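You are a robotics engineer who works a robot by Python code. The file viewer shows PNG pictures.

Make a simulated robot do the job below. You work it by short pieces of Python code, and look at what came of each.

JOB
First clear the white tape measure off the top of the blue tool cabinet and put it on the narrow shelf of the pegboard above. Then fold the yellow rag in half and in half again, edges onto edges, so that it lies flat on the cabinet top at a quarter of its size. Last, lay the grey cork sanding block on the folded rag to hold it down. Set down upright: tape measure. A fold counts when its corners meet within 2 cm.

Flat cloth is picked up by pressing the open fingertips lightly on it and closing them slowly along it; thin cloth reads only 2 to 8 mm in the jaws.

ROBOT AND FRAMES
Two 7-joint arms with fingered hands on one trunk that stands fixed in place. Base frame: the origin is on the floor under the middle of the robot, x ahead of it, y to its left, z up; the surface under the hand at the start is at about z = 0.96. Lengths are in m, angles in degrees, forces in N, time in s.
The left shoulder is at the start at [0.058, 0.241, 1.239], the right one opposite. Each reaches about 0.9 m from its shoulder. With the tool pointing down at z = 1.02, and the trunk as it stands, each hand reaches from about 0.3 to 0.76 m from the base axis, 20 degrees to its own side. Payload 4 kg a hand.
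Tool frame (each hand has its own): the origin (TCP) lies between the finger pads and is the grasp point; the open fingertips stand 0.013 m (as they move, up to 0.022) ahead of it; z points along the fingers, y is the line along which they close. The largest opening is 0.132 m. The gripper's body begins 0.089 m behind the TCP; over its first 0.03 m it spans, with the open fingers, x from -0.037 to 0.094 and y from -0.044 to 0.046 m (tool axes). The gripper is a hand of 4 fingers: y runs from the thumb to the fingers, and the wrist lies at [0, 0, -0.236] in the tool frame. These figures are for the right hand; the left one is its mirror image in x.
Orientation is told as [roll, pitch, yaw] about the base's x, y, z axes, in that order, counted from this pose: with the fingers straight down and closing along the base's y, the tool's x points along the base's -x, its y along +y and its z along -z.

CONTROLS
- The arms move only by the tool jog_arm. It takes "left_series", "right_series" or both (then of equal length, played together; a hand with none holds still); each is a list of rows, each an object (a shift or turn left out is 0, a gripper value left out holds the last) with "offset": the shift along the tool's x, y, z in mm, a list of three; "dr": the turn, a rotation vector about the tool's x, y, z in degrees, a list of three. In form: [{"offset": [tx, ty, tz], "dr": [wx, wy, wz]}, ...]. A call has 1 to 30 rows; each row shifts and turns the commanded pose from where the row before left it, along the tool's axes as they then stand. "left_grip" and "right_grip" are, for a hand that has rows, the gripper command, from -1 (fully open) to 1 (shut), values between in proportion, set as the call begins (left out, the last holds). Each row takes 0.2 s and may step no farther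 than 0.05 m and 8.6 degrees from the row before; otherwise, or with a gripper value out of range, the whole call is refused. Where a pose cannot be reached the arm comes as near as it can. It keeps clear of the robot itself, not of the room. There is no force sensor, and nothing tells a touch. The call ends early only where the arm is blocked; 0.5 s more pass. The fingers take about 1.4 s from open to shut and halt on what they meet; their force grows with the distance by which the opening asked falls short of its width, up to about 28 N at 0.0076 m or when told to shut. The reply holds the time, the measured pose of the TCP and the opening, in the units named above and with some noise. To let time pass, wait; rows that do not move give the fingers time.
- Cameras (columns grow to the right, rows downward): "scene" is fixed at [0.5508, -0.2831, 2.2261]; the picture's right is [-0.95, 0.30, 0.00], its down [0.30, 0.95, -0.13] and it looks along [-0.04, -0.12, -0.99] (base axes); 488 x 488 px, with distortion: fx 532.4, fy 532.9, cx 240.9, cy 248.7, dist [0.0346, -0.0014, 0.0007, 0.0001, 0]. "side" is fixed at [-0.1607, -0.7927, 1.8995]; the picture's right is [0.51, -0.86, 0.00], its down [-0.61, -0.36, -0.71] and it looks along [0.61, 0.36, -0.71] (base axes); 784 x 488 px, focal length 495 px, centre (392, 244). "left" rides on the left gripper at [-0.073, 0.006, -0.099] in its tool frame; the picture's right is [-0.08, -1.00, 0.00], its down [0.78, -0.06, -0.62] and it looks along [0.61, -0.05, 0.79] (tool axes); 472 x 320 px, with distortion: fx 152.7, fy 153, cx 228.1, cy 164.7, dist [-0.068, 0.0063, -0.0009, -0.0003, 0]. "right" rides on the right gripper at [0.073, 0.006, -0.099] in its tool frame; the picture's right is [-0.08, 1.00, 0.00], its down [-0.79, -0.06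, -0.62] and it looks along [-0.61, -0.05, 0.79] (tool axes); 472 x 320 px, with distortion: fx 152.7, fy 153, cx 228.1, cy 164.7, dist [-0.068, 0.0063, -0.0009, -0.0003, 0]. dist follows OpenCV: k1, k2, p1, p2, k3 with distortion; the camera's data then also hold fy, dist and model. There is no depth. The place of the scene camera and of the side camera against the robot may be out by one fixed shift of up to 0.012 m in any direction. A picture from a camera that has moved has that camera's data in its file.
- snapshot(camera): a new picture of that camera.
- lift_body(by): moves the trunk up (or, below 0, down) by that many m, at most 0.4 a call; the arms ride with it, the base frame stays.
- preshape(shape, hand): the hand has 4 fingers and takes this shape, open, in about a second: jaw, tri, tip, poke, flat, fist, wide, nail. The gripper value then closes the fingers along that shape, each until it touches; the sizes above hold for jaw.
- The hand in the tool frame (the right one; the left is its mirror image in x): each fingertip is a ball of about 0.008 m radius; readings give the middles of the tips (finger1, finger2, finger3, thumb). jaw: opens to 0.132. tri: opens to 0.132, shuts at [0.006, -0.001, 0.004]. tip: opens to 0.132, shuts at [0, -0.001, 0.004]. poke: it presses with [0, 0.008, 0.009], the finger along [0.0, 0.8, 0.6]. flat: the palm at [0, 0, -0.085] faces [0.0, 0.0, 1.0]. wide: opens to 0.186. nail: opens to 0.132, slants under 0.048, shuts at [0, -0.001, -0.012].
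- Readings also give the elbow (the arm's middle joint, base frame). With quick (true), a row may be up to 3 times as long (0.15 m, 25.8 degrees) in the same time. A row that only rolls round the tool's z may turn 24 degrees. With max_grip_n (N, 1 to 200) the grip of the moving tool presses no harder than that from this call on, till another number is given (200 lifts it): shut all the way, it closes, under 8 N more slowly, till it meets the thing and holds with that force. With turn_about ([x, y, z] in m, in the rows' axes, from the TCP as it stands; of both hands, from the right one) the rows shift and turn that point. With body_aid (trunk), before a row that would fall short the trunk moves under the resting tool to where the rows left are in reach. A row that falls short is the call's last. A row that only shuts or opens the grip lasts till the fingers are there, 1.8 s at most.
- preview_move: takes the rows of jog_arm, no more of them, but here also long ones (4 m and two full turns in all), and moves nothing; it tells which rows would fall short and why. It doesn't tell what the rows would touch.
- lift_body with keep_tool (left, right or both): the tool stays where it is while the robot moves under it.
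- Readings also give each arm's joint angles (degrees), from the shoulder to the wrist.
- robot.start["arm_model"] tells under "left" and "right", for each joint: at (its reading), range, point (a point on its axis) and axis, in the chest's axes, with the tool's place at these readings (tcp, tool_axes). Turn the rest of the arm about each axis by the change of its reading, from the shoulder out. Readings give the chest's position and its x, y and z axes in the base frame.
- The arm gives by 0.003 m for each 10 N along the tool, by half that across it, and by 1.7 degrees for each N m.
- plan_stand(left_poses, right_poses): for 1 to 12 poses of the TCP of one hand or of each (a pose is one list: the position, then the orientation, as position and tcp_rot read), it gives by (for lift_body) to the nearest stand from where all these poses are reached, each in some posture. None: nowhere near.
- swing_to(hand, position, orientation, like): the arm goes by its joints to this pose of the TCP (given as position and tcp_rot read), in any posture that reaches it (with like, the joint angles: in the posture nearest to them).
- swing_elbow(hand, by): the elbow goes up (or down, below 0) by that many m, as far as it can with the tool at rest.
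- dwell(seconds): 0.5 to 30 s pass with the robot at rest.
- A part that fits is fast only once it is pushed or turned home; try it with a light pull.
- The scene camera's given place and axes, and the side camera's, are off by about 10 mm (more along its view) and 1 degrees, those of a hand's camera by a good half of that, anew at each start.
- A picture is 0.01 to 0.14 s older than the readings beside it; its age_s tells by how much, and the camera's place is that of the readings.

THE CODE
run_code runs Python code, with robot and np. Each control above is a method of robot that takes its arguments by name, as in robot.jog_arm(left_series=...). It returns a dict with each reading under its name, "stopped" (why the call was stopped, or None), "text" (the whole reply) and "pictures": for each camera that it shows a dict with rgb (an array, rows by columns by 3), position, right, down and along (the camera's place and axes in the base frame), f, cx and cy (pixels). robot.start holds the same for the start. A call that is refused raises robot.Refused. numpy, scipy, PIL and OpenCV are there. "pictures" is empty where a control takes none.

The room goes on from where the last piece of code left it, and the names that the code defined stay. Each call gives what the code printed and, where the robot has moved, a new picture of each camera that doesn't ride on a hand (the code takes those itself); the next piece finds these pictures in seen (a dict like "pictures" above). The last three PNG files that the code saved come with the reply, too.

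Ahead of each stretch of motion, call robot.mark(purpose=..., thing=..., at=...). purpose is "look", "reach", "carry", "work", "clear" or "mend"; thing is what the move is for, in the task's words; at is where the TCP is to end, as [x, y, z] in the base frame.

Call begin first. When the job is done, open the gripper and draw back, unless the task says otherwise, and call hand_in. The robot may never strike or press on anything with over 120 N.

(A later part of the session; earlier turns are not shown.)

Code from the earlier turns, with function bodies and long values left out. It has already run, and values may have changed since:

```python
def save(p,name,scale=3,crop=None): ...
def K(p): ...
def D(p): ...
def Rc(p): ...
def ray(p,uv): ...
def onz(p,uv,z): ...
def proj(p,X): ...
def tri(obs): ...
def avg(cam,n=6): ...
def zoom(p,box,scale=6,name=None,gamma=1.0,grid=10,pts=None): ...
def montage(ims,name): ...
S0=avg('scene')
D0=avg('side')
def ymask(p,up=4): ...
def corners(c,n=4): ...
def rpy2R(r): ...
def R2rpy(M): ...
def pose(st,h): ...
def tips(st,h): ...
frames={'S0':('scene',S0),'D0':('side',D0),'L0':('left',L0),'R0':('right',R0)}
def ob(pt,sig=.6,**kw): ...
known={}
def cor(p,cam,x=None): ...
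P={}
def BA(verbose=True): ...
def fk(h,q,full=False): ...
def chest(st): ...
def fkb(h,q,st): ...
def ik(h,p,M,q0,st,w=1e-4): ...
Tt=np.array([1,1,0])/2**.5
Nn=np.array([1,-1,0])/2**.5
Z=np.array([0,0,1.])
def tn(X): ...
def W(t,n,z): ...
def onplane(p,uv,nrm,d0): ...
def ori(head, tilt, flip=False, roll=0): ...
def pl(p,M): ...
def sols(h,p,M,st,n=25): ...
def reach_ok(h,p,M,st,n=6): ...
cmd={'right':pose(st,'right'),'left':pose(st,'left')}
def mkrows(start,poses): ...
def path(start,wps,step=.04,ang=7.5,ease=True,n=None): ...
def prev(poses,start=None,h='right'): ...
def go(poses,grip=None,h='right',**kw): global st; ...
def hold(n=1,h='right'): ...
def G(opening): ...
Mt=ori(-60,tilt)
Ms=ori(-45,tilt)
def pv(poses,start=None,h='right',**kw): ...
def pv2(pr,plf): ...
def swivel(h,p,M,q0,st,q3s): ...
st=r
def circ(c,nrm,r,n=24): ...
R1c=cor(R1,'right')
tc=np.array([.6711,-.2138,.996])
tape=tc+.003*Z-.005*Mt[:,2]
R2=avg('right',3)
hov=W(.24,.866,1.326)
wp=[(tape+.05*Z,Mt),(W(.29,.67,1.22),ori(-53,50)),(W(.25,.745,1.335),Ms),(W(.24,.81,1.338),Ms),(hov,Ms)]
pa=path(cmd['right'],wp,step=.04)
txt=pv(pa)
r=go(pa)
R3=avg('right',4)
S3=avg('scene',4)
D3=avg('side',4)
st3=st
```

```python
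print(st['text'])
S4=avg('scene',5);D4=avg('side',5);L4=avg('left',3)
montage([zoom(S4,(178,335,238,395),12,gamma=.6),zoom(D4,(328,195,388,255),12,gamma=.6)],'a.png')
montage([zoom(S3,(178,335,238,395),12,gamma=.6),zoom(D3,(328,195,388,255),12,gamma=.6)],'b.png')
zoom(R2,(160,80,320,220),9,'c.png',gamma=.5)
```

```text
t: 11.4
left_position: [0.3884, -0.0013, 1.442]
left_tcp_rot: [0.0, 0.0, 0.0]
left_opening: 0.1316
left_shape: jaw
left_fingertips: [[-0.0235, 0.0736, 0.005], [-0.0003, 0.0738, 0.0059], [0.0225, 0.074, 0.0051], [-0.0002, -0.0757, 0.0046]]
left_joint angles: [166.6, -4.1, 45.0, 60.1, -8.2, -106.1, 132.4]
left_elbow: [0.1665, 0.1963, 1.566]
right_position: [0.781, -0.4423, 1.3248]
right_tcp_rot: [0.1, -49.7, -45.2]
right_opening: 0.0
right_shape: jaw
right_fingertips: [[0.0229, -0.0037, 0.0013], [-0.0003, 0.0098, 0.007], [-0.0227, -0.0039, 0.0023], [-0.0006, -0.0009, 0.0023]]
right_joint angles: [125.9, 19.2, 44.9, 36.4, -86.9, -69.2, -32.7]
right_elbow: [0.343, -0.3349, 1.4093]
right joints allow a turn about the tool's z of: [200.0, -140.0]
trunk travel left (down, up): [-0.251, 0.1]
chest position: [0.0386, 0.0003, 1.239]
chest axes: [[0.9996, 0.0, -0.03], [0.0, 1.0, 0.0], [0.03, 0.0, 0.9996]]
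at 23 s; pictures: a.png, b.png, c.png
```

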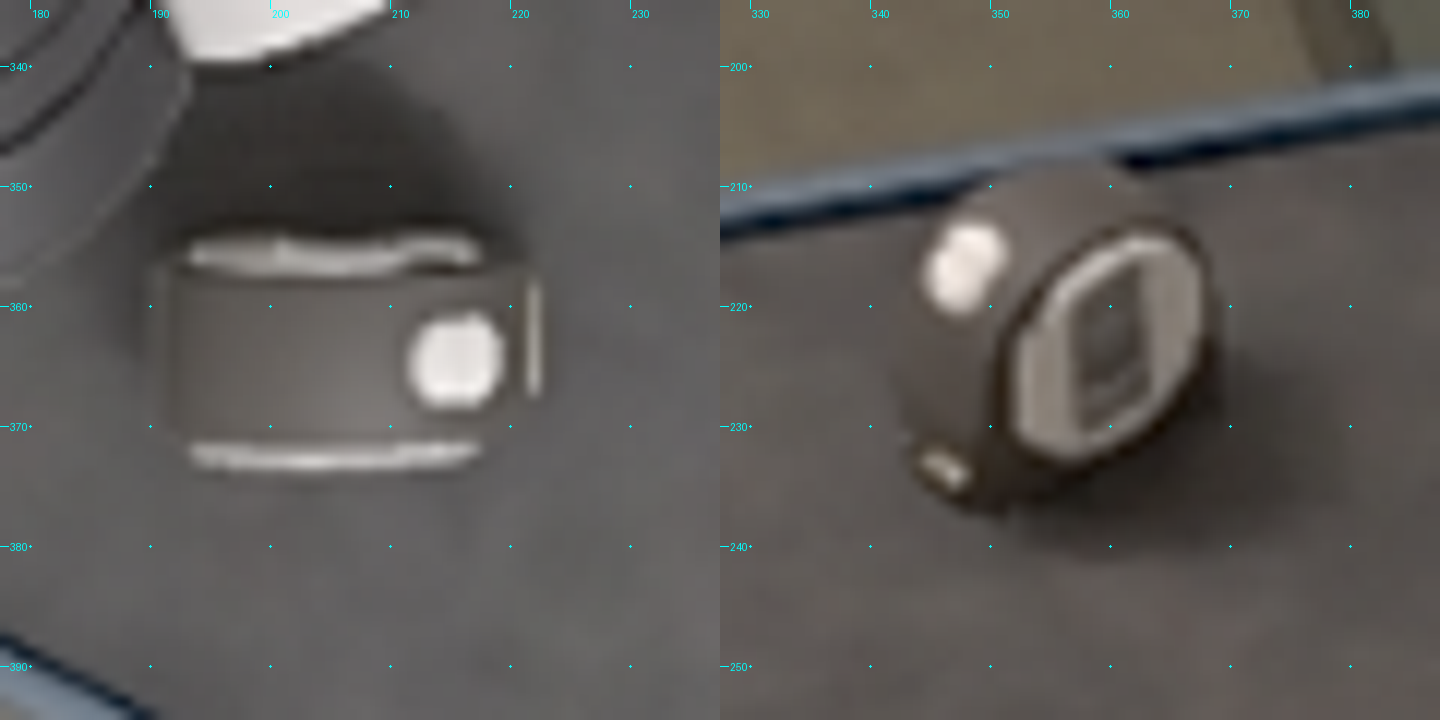

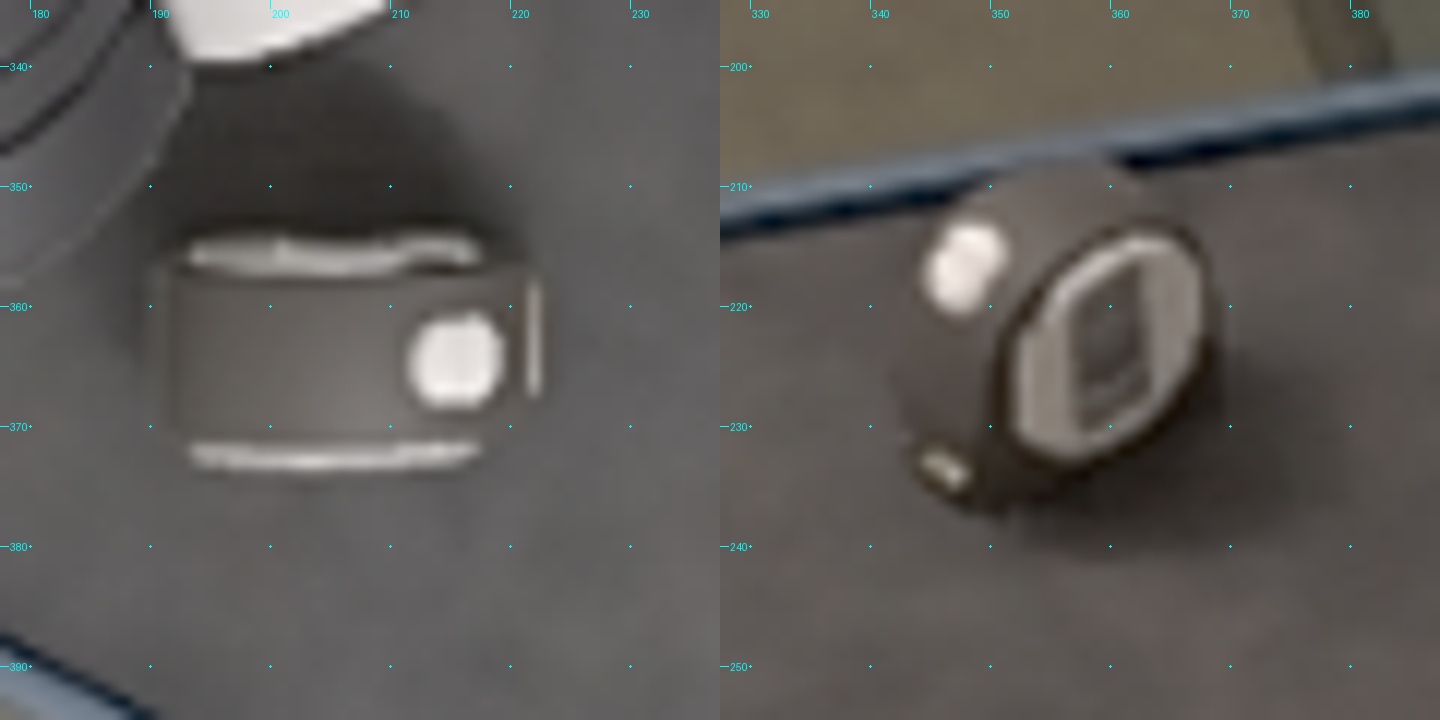

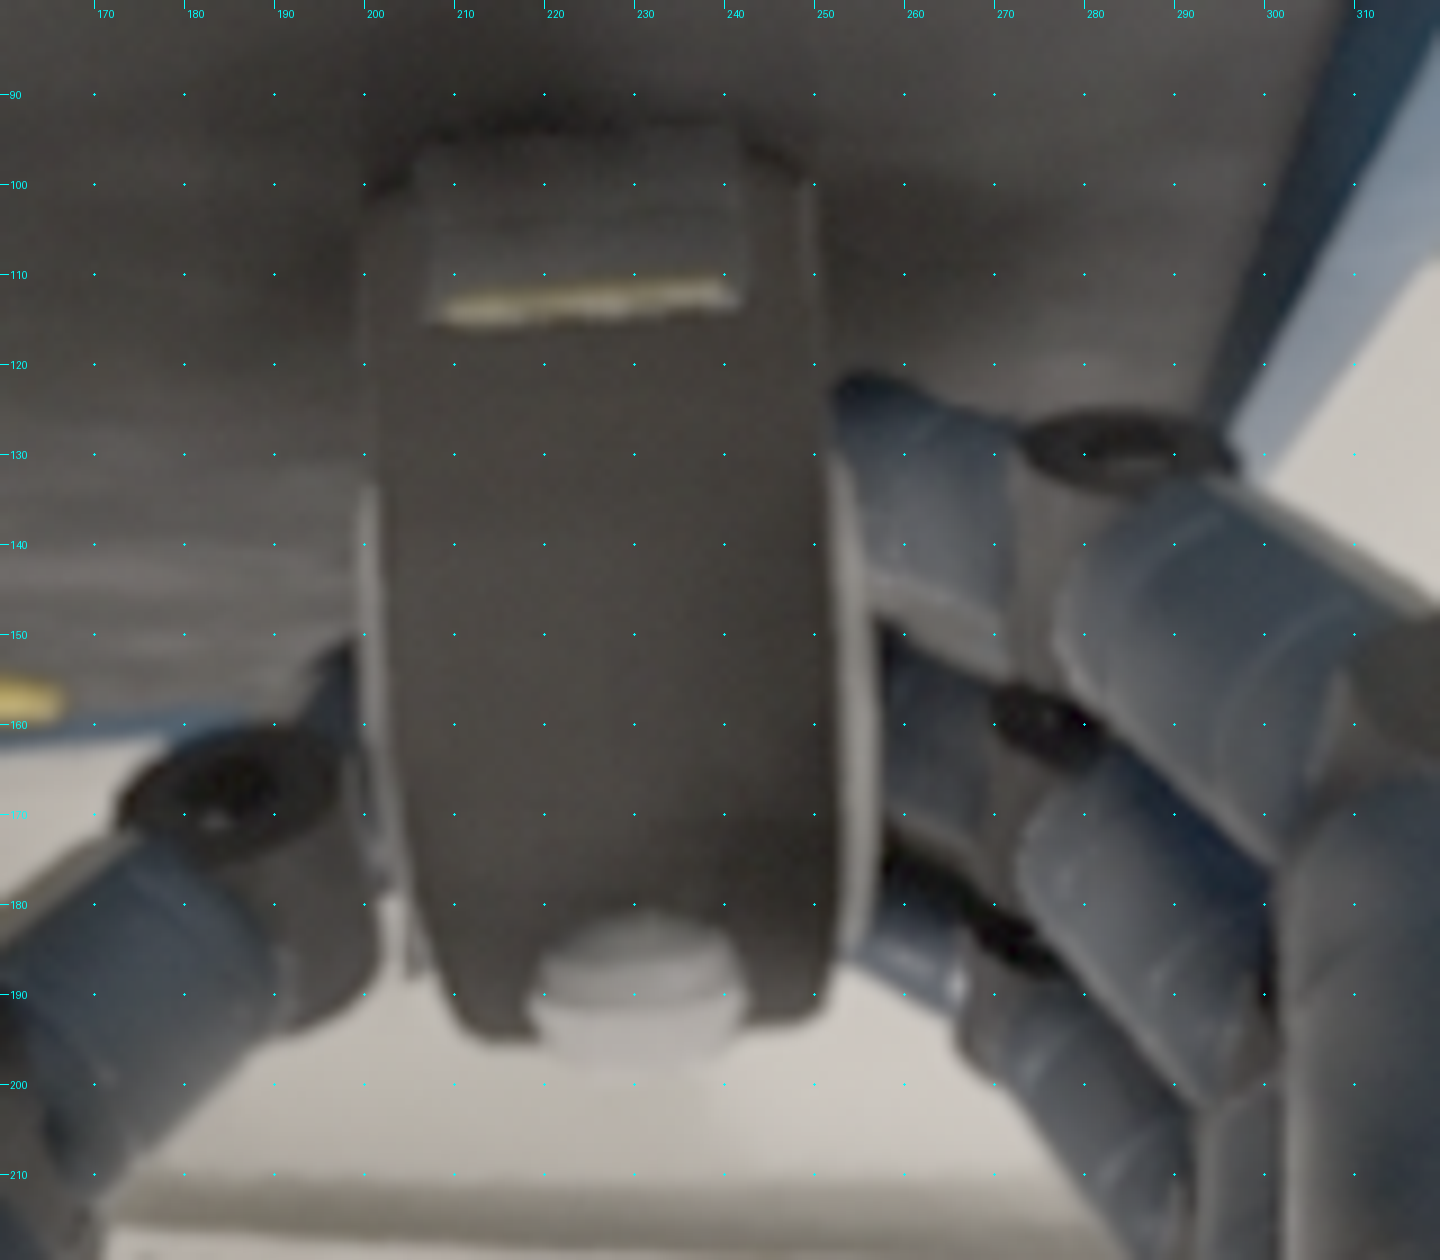

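```python
frames.update(R3=('right',R3),D3=('side',D3),S3=('scene',S3))
t3=tips(st3,'right')
for i in range(4): known['r3_%d'%i]=t3[i]
ob('r3_0',1,D3=(458.3,119.3));ob('r3_2',1,D3=(473,103.5),S3=(68.5,269.3))
ob('w4',1.5,R3=(124,121));ob('w3',1.5,R3=(161.3,138));ob('w2',2,R3=(64,146.5));ob('shBackL',1.5,R3=(293.5,107.5));ob('shLipL',2,R3=(350,66))
BA()
Sc=cor(S0,'scene');Dc=cor(D0,'side')
for n in('shBackL','shLipL','w4','w3','hk1','hk1b'): print(n,tn(P[n]).round(4))
fc=tri([(Sc,(205.2,354.8)),(Dc,(360,223.3))]);print(fc)
print('btn',tri([(Sc,(215.5,364.6)),(Dc,(348,216.8))]),'hook',tri([(Sc,(222,362.7)),(Dc,(346.3,233.5))]))
a=[onz(Sc,uv,1.012) for uv in[(193,372.2),(217.5,372.2),(193.3,355.8),(217.3,355.5)]];print(np.round(a,4),np.degrees(np.arctan2(*(a[0]-a[1])[[1,0]])),np.degrees(np.arctan2(*(a[2]-a[3])[[1,0]])))
print(onz(Sc,(205.2,364.6),1.03))
```

```text
cost 34.639429071994556
scene [-11.6  -7.5   6.8] [-0.27 -1.   -0.43]
side [14.4 -1.4 -1.2] [ 0.29 -0.01 -0.  ]
left [ 1.   0.9 -5.9] [-0.58 -0.13  0.6 ]
right [-3.9  0.9 -0.4] [-0.1  -0.49  0.09]
A [ 0.3023 -0.4223  0.9633]
B [ 0.5381 -0.3038  0.9632]
C [ 0.6547 -0.5464  0.9636]
E [ 0.4177 -0.6634  0.9634]
b1 [ 0.2904 -0.6491  0.9753]
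b2 [ 0.3339 -0.6262  0.9754]
b3 [ 0.3816 -0.7147  0.9757]
b4 [ 0.3413 -0.7375  0.9754]
btn [ 0.6596 -0.1927  1.0224]
hL [ 0.5635 -0.0792  0.9274]
hR [ 0.1528 -0.4915  0.9274]
hk1 [ 0.7135 -0.4811  1.4677]
hk1b [ 0.7687 -0.5377  1.4674]
hk2 [ 0.5521 -0.6424  1.4674]
hk2b [ 0.608  -0.699   1.4663]
kBL [ 0.9425 -0.3939  0.9688]
kBR [ 0.4656 -0.8708  0.9689]
kFL [ 0.621  -0.0719  0.9689]
kFR [ 0.1451 -0.5484  0.9689]
shBackL [ 0.8797 -0.4279  1.2577]
shBackR [ 0.498  -0.8069  1.2576]
shLipL [ 0.8111 -0.3595  1.2715]
shLipR [ 0.4324 -0.7388  1.2717]
w1 [ 0.6116 -0.58    1.2891]
w2 [ 0.6598 -0.6285  1.2889]
w3 [ 0.7555 -0.5327  1.2893]
w4 [ 0.7106 -0.4826  1.2892]
[('S0', 'w3', [-0.1, 2.0]), ('D0', 'shLipL', [-1.8, -1.6]), ('D0', 'shBackL', [0.6, -1.3]), ('D0', 'l0_3', [-1.6, 1.0]), ('R0', 'w1', [0.2, 2.3]), ('R0', 'w2', [-0.1, 1.3]), ('R0', 'w4', [0.2, 3.7]), ('R3', 'w4', [-0.5, -1.6]), ('R3', 'shBackL', [-1.3, -0.9])]
shBackL [0.3194 0.9246 1.2577]
shLipL [0.3193 0.8278 1.2715]
w4 [0.1612 0.8437 1.2892]
w3 [0.1575 0.9109 1.2893]
hk1 [0.1643 0.8447 1.4677]
hk1b [0.1633 0.9238 1.4674]
(array([ 0.64106499, -0.23766486,  0.99605071]), [[0.1, 0.1], [0.1, -0.0]])
btn (array([ 0.62427868, -0.2118358 ,  1.02073798]), [[-0.0, -0.0], [-0.0, 0.0]]) hook (array([ 0.61241537, -0.20868717,  0.96751896]), [[-0.5, -0.4], [-0.5, 0.0]])
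[[ 0.677  -0.2109  1.012 ]
 [ 0.6254 -0.1942  1.012 ]
 [ 0.6659 -0.2446  1.012 ]
 [ 0.615  -0.2288  1.012 ]] -18.010871848936862 -17.274025915143202
[ 0.6451415  -0.21937693  1.03      ]
at 23 s; pictures: none, as the robot has not moved
```

```python
hd=-17.6;Mt=ori(hd,50);hv=np.array([np.cos(np.radians(hd)),np.sin(np.radians(hd)),0])
tc=np.array([.6465,-.2200,.996]);tape=tc-.003*Z+.003*hv-.005*Mt[:,2]
wp=[(W(.24,.79,1.33),Ms),(W(.26,.66,1.24),ori(-32,50)),(tape-.05*hv+.10*Z,Mt),(tape-.025*hv+.035*Z,Mt),(tape+.0012*Z,Mt)]
pa=path(cmd['right'],wp,step=.038);txt=pv(pa);print(len(pa),txt)
if txt.startswith('every'):
    robot.mark(purpose='mend',thing='white tape measure',at=[float(x) for x in tape])
    r=go(pa,grip=G(.07),max_grip_n=200);print(r['right_fingertips'])
    R5=avg('right',3);zoom(R5,(120,60,340,240),6,'a.png',gamma=.6,grid=20)
    montage([zoom(avg('scene',3),(170,320,270,410),8,gamma=.6),zoom(avg('side',3),(305,170,400,260),8,gamma=.6)],'b.png')
```

```text
16 every row is in reach
t 28.9 stopped None pos [ 0.6456 -0.2203  0.998 ] err mm [-0.1 -0.6  0.6] rot err [-0.2  0.1  0.1] open 0.0698 q [118.6, 24.8, 37.5, 109.4, -136.3, -59.9, 33.9] elbow [0.3522, -0.3657, 1.3634] chest [0.0383, -0.0, 1.2404]
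[[0.0227, 0.0433, 0.0052], [-0.0001, 0.043, 0.0051], [-0.0222, 0.0431, 0.0049], [-0.0001, -0.0454, 0.0046]]
at 29 s; pictures: scene, side, a.png, b.png
```

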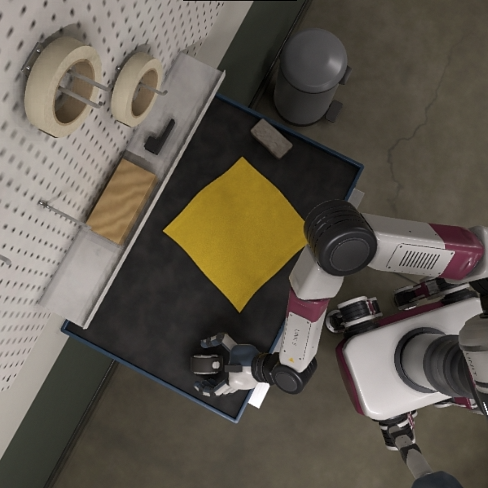

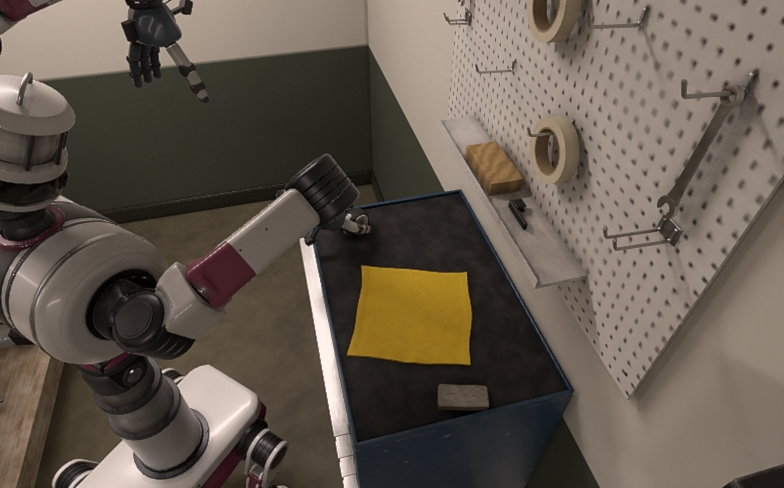

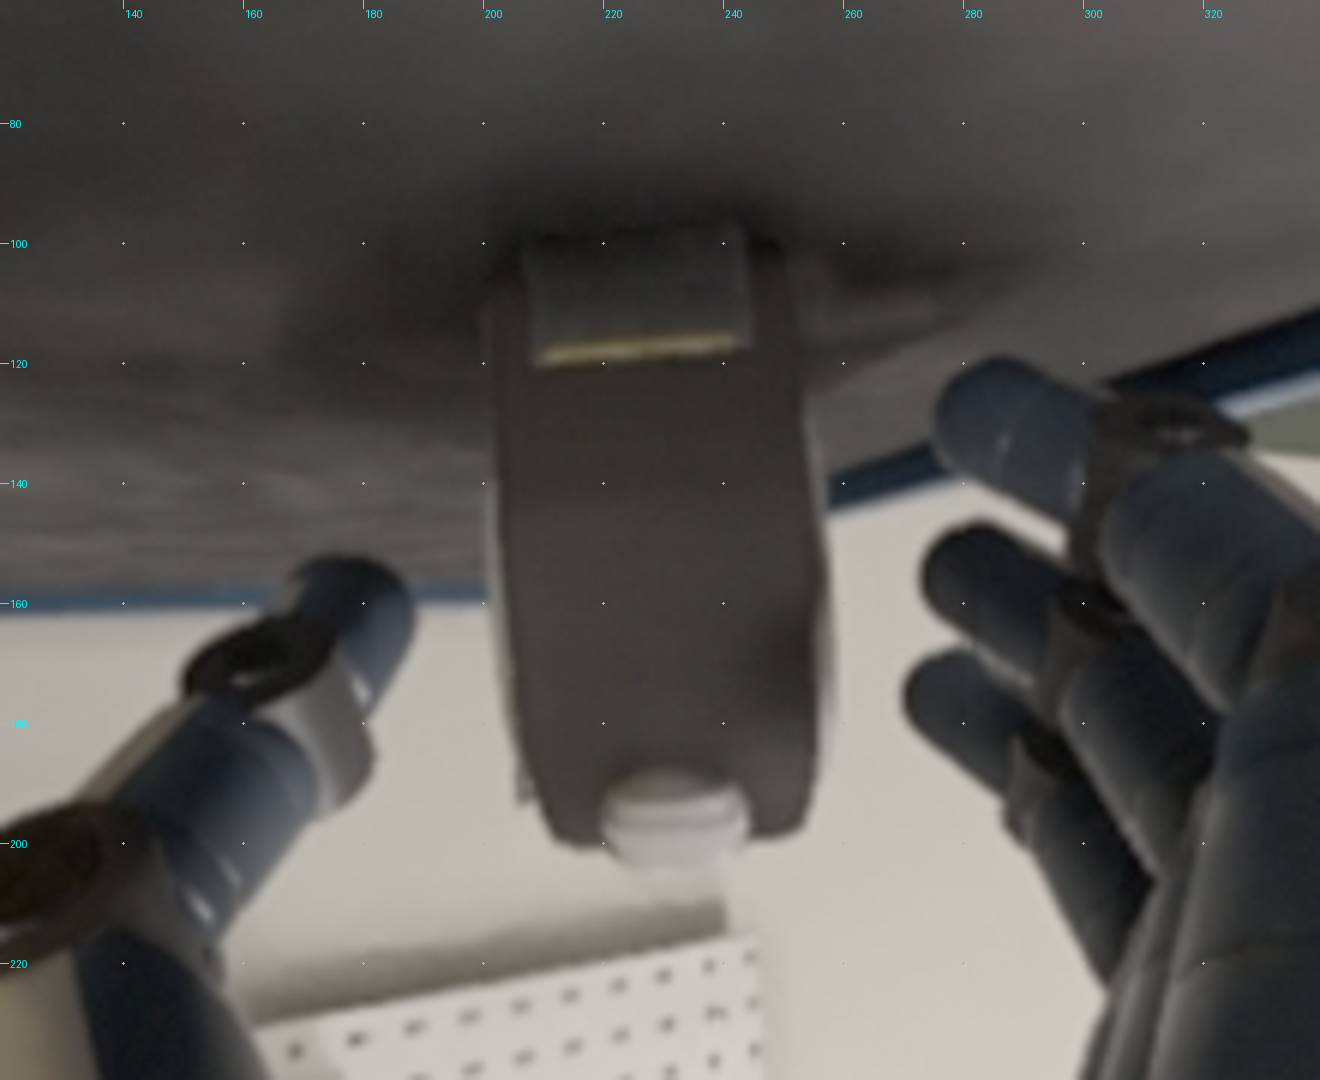

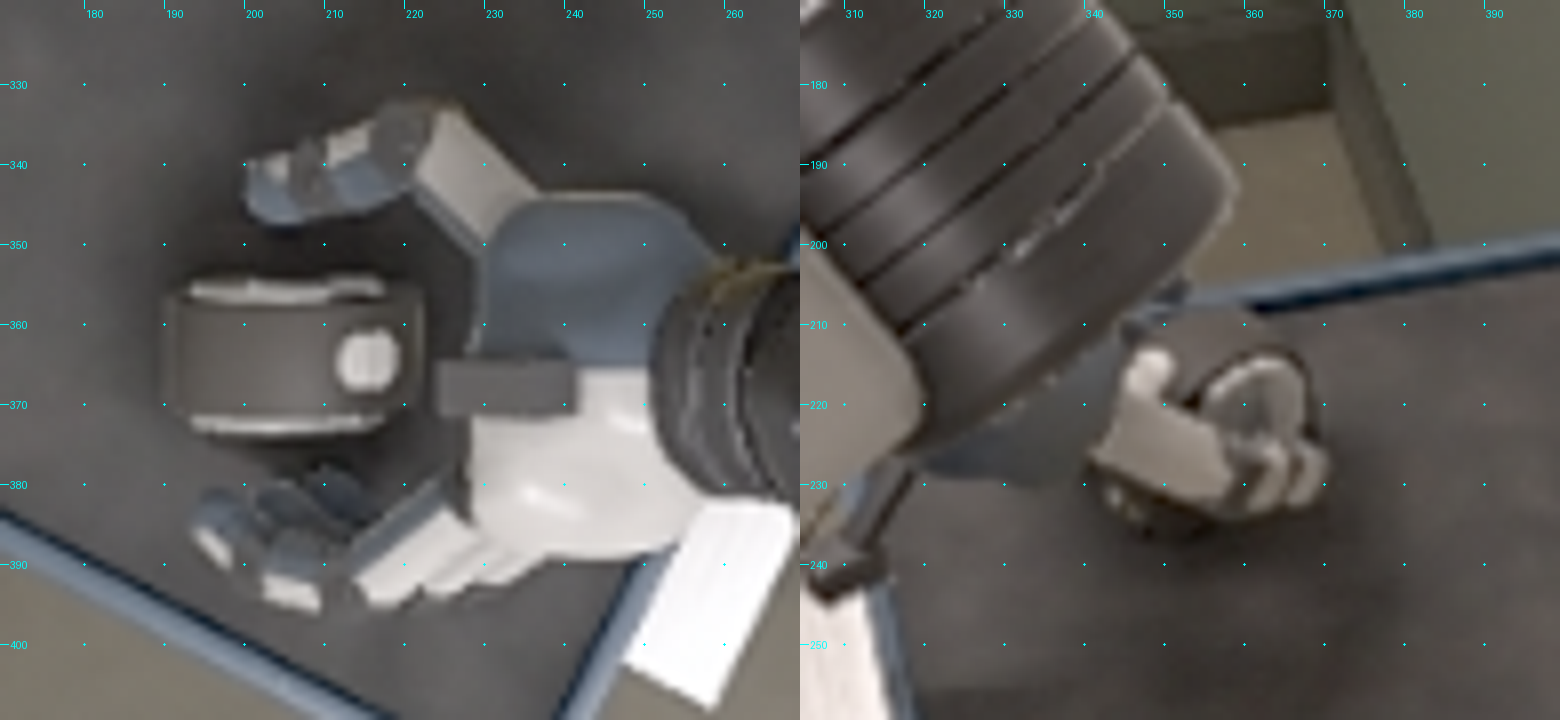

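```python
r=go(hold(1),grip=G(.021));print(r['right_fingertips'])
Ra=avg('right',2)
robot.mark(purpose='carry',thing='white tape measure',at=[float(x) for x in W(.24,.875,1.292)])
p0=cmd['right'][0]
r=go([(p0+.004*Z,Mt),(p0+.012*Z,Mt)]);print(r['right_fingertips'])
Rb=avg('right',1);Rb2=avg('right',2)
montage([zoom(x,(170,80,300,220),5,gamma=.55,grid=20) for x in(Ra,Rb,Rb2)],'a.png')
```

```text
t 30.3 stopped None pos [ 0.6455 -0.2205  0.9979] err mm [-0.2 -0.8  0.5] rot err [-0.2  0.1  0.2] open 0.0294 q [118.6, 24.9, 37.5, 109.4, -136.4, -59.9, 34.0] elbow [0.3538, -0.3711, 1.3625] chest [0.0384, -0.0, 1.2403]
[[0.023, 0.0201, 0.0047], [0.0001, 0.0201, 0.0039], [-0.0232, 0.0211, 0.0056], [0.0004, -0.022, 0.0036]]
t 31.2 stopped None pos [ 0.6449 -0.2201  1.0079] err mm [-0.8 -0.4 -1.5] rot err [-0.2  0.1  0.1] open 0.0289 q [120.3, 24.9, 37.7, 109.9, -134.8, -59.8, 33.0] elbow [0.3491, -0.3674, 1.3698] chest [0.0385, -0.0001, 1.2403]
[[0.023, 0.0201, 0.0047], [0.0002, 0.0208, 0.0046], [-0.0232, 0.0211, 0.0056], [0.0004, -0.022, 0.0036]]
at 31 s; pictures: scene, side, a.png
```

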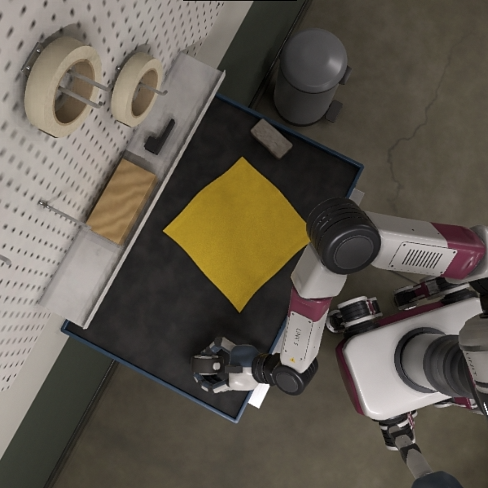

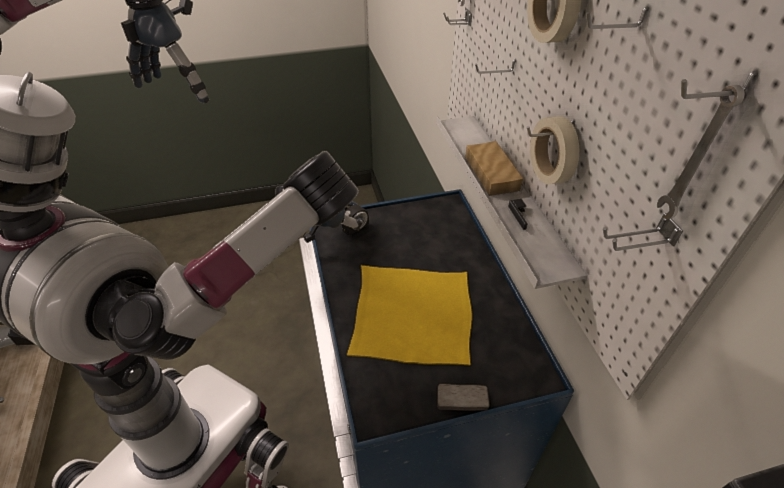

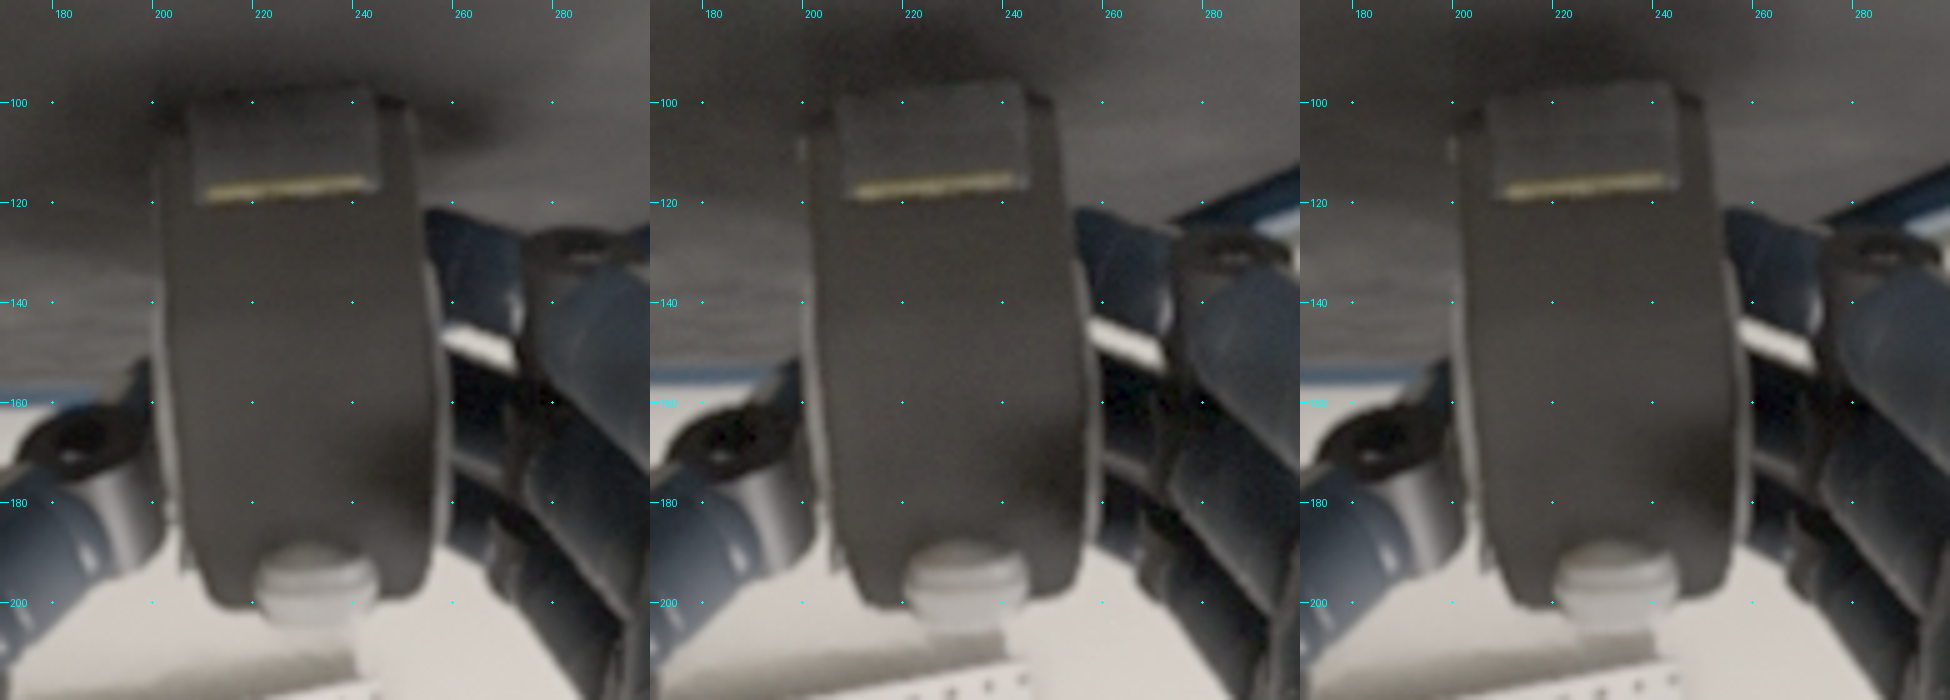

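```python
hov=W(.24,.868,1.324)
wp=[(p0+.06*Z,Mt),(W(.28,.66,1.22),ori(-33,50)),(W(.25,.745,1.33),Ms),(W(.24,.81,1.335),Ms),(hov,Ms)]
pa=path(cmd['right'],wp,step=.025);txt=pv(pa);print(len(pa),txt)
r=go(pa[:5]);print(r['right_fingertips'])
Rb=avg('right',1)
ok=abs(r['right_opening']-.029)<.002 and np.abs(Rb['rgb'][110:200,215:245]-Rb2['rgb'][110:200,215:245]).mean()<15
print(ok,np.abs(Rb['rgb'][110:200,215:245]-Rb2['rgb'][110:200,215:245]).mean())
if ok and txt.startswith('every'):
    r=go(pa[5:]);print(r['right_fingertips'])
R6=avg('right',3);S6=avg('scene',4);D6=avg('side',4);st6=st
zoom(R6,(0,0,472,320),3,'a.png',gamma=.7,grid=20,pts=proj(cor(R6,'right'),[P[k] for k in('shBackL','shLipL','w1','w2','w3','w4','hk1','hk1b')]))
montage([zoom(S6,(25,215,145,340),7,gamma=.8),zoom(D6,(400,60,520,180),7,gamma=.8)],'b.png')
montage([zoom(x,(170,80,300,220),5,gamma=.55,grid=20) for x in(Rb2,Rb,R6)],'c.png')
```

```text
22 every row is in reach
t 32.7 stopped None pos [ 0.6464 -0.2274  1.1106] err mm [-2.  -0.5 -0.5] rot err [0.1 0.1 0.3] open 0.0289 q [132.2, 25.7, 40.5, 109.4, -117.9, -61.7, 22.8] elbow [0.3138, -0.3724, 1.4308] chest [0.0362, -0.0002, 1.2423]
[[0.023, 0.0201, 0.0047], [0.0002, 0.0208, 0.0046], [-0.0232, 0.0211, 0.0056], [0.0004, -0.022, 0.0036]]
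True 3.114753086419753
t 36.5 stopped None pos [ 0.7829 -0.4426  1.3234] err mm [-0.6  1.5 -0.6] rot err [-0.1  0.1 -0.1] open 0.0289 q [125.3, 18.7, 44.8, 35.3, -86.9, -69.0, -33.2] elbow [0.345, -0.3294, 1.4025] chest [0.0368, 0.0011, 1.2409]
[[0.023, 0.0201, 0.0047], [0.0002, 0.0208, 0.0046], [-0.0232, 0.0211, 0.0056], [0.0004, -0.022, 0.0036]]
at 37 s; pictures: scene, side, a.png, b.png, c.png
```

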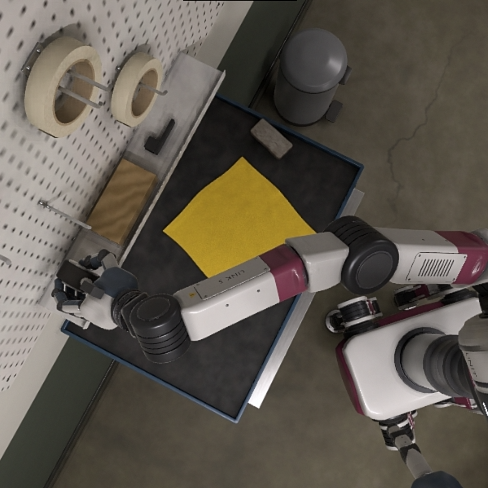

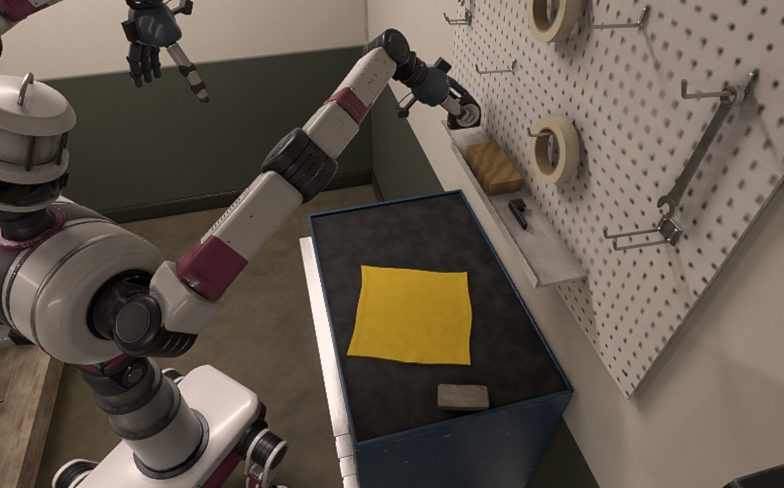

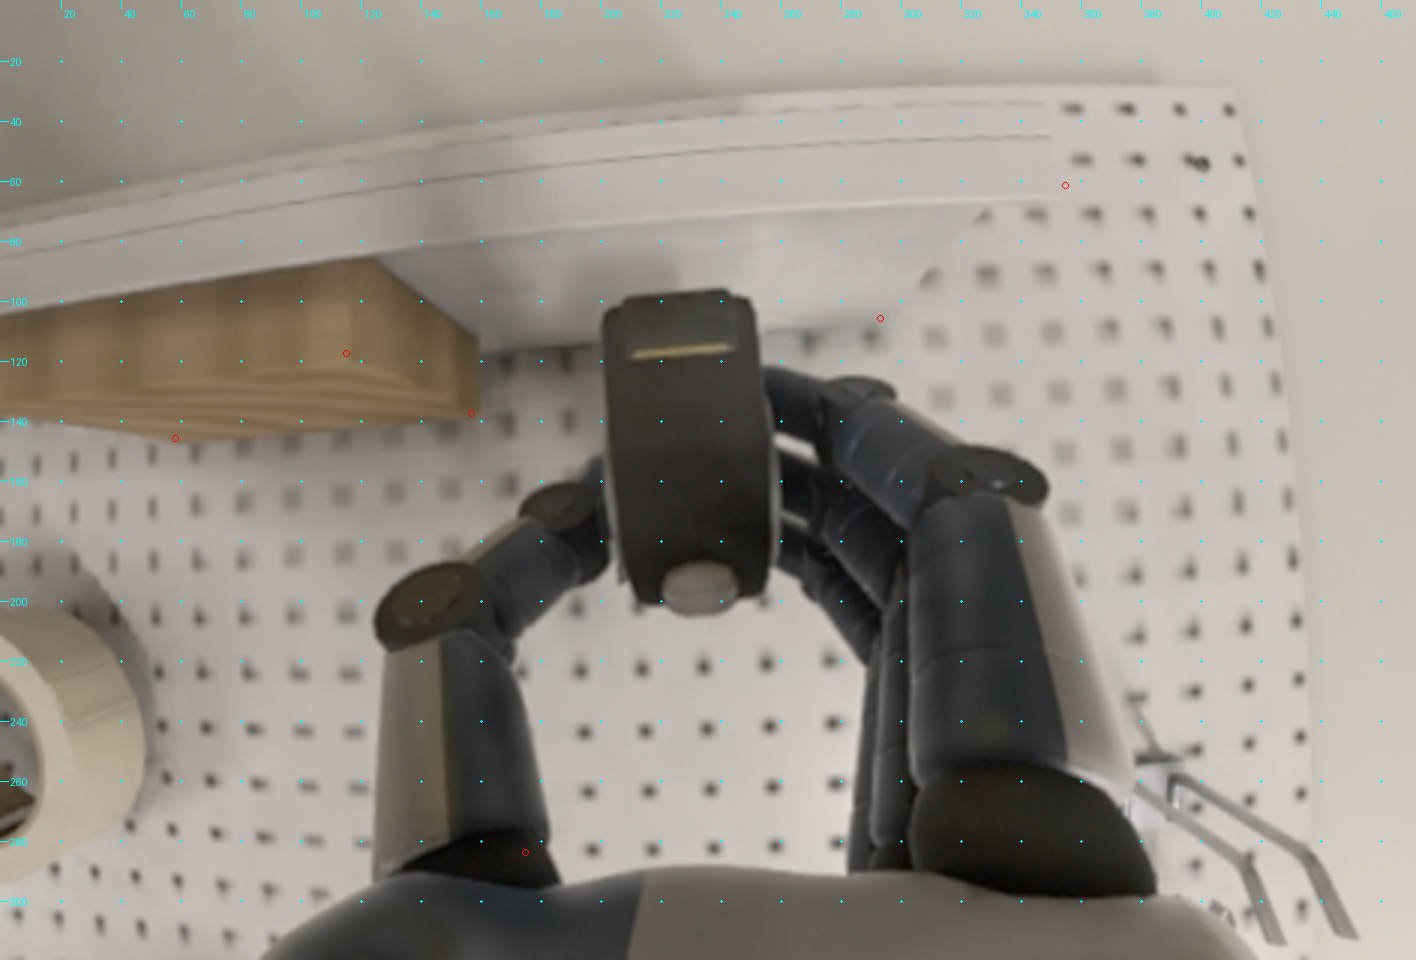

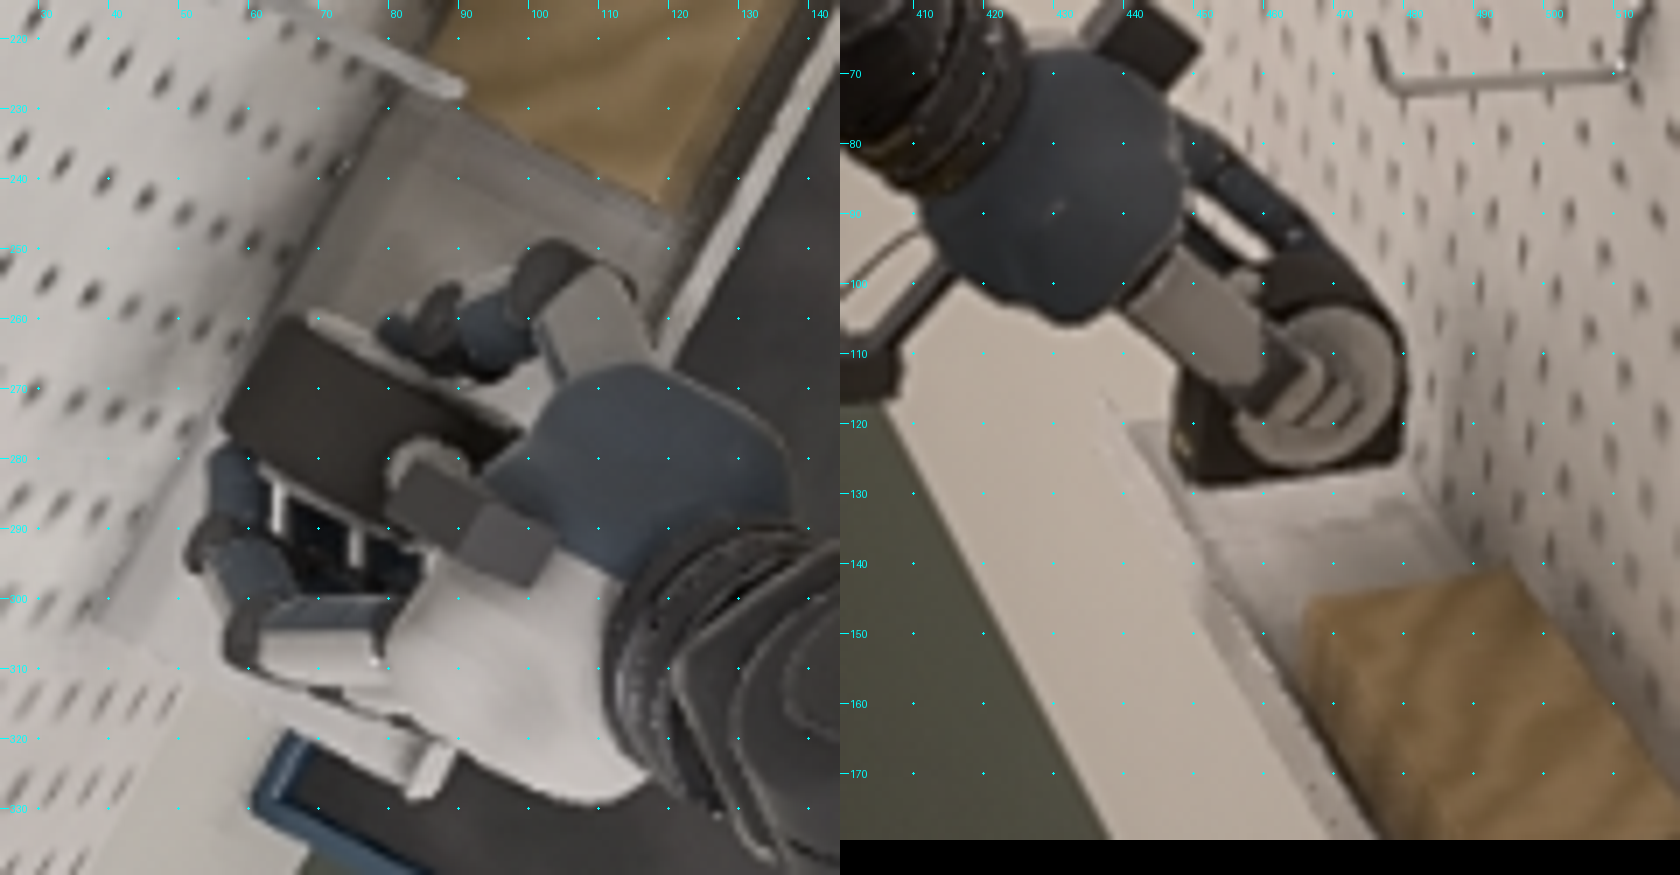

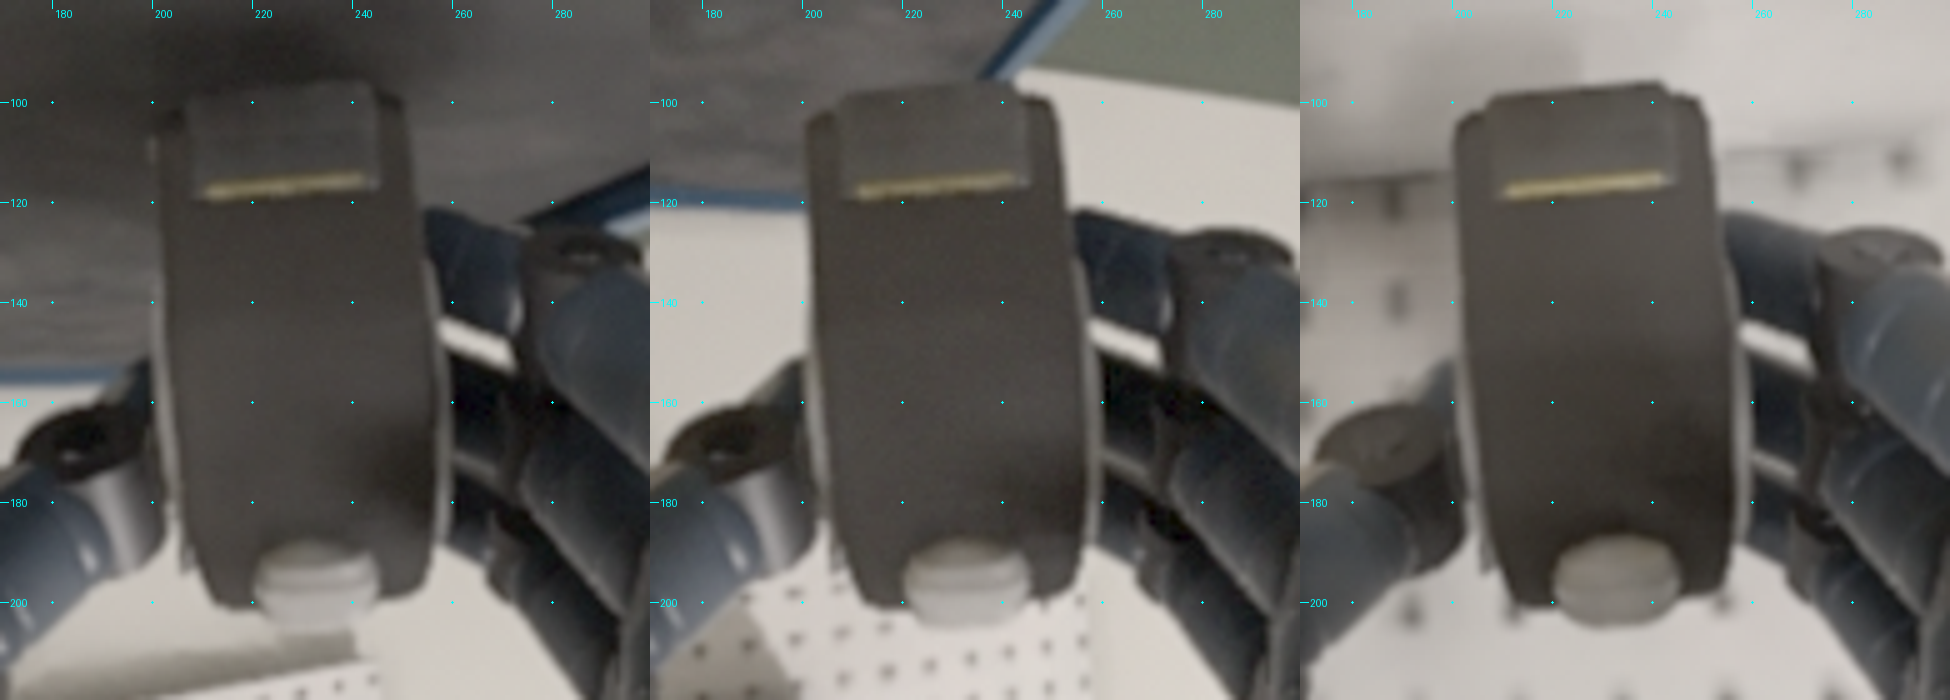

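```python
R6c=cor(R6,'right');D6c=cor(D6,'side');S6c=cor(S6,'scene')
for n0 in(.826,.829):
    print(n0,[tn(onplane(R6c,uv,Nn,n0)).round(4) for uv in[(240,31),(240,37.5),(240,49.3),(240,70.5)]])
print('back',[tn(onplane(R6c,uv,Nn,.9246)).round(4) for uv in[(180,115.5),(270,109)]])
tcp=np.array(st['right_position']);print(tn(tcp))
print('tape foot corners (side cam)',[tn(onplane(D6c,uv,Tt,tn(tcp)[0]-.016)).round(4) for uv in[(450.5,129.5),(478.5,125.5)]])
print('far end (scene)',tn(onz(S6c,(61,266.5),1.325)))
# same measure when it stood on the cabinet
print('foot on cabinet',[onplane(cor(D4,'side'),uv,np.array([.302,.953,0]),tc@[.302,.953,0]-.016).round(4) for uv in[(350.5,237),(368.5,227.5)]])
```

```text
0.826 [array([0.2524, 0.826 , 1.2505]), array([0.2522, 0.826 , 1.2548]), array([0.2517, 0.826 , 1.2625]), array([0.2508, 0.826 , 1.2756])]
0.829 [array([0.2527, 0.829 , 1.2476]), array([0.2524, 0.829 , 1.252 ]), array([0.2519, 0.829 , 1.2599]), array([0.251 , 0.829 , 1.2736])]
back [array([0.1812, 0.9246, 1.2608]), array([0.2912, 0.9246, 1.2606])]
[0.24062844 0.86655936 1.3234    ]
tape foot corners (side cam) [array([0.2246, 0.83  , 1.2902]), array([0.2246, 0.8972, 1.29  ])]
far end (scene) [0.23971036 0.89879735 1.325     ]
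foot on cabinet [array([ 0.6102, -0.2253,  0.9645]), array([ 0.6704, -0.2444,  0.9598])]
at 37 s; pictures: none, as the robot has not moved
```

```python
tgt=W(.24,.8832,1.2963)
robot.mark(purpose='carry',thing='white tape measure',at=[float(x) for x in tgt])
pa=[(W(.24,.876,1.322),Ms),(W(.24,.882,1.315),Ms),(W(.24,.8832,1.306),Ms),(W(.24,.8832,1.300),Ms),(tgt,Ms)]
txt=pv(pa);print(txt)
r=go(pa);print(tn(r['right_position']),r['right_fingertips'])
R7=avg('right',3);S7=avg('scene',4);D7=avg('side',4)
zoom(R7,(100,60,360,240),5,'a.png',gamma=.7,grid=20)
montage([zoom(S7,(25,215,145,340),7,gamma=.8),zoom(D7,(400,60,520,180),7,gamma=.8)],'b.png')
```

```text
every row is in reach
t 38.0 stopped None pos [ 0.7944 -0.455   1.2959] err mm [ 0.2 -0.2 -0.4] rot err [-0.2 -0.1 -0.2] open 0.0289 q [122.5, 19.1, 43.7, 34.2, -86.7, -66.0, -32.8] elbow [0.3556, -0.3361, 1.391] chest [0.0369, 0.0011, 1.2408]
[0.23999204 0.88345921 1.2959    ] [[0.023, 0.0201, 0.0047], [0.0002, 0.0208, 0.0046], [-0.0232, 0.0211, 0.0056], [0.0004, -0.022, 0.0036]]
at 38 s; pictures: scene, side, a.png, b.png
```

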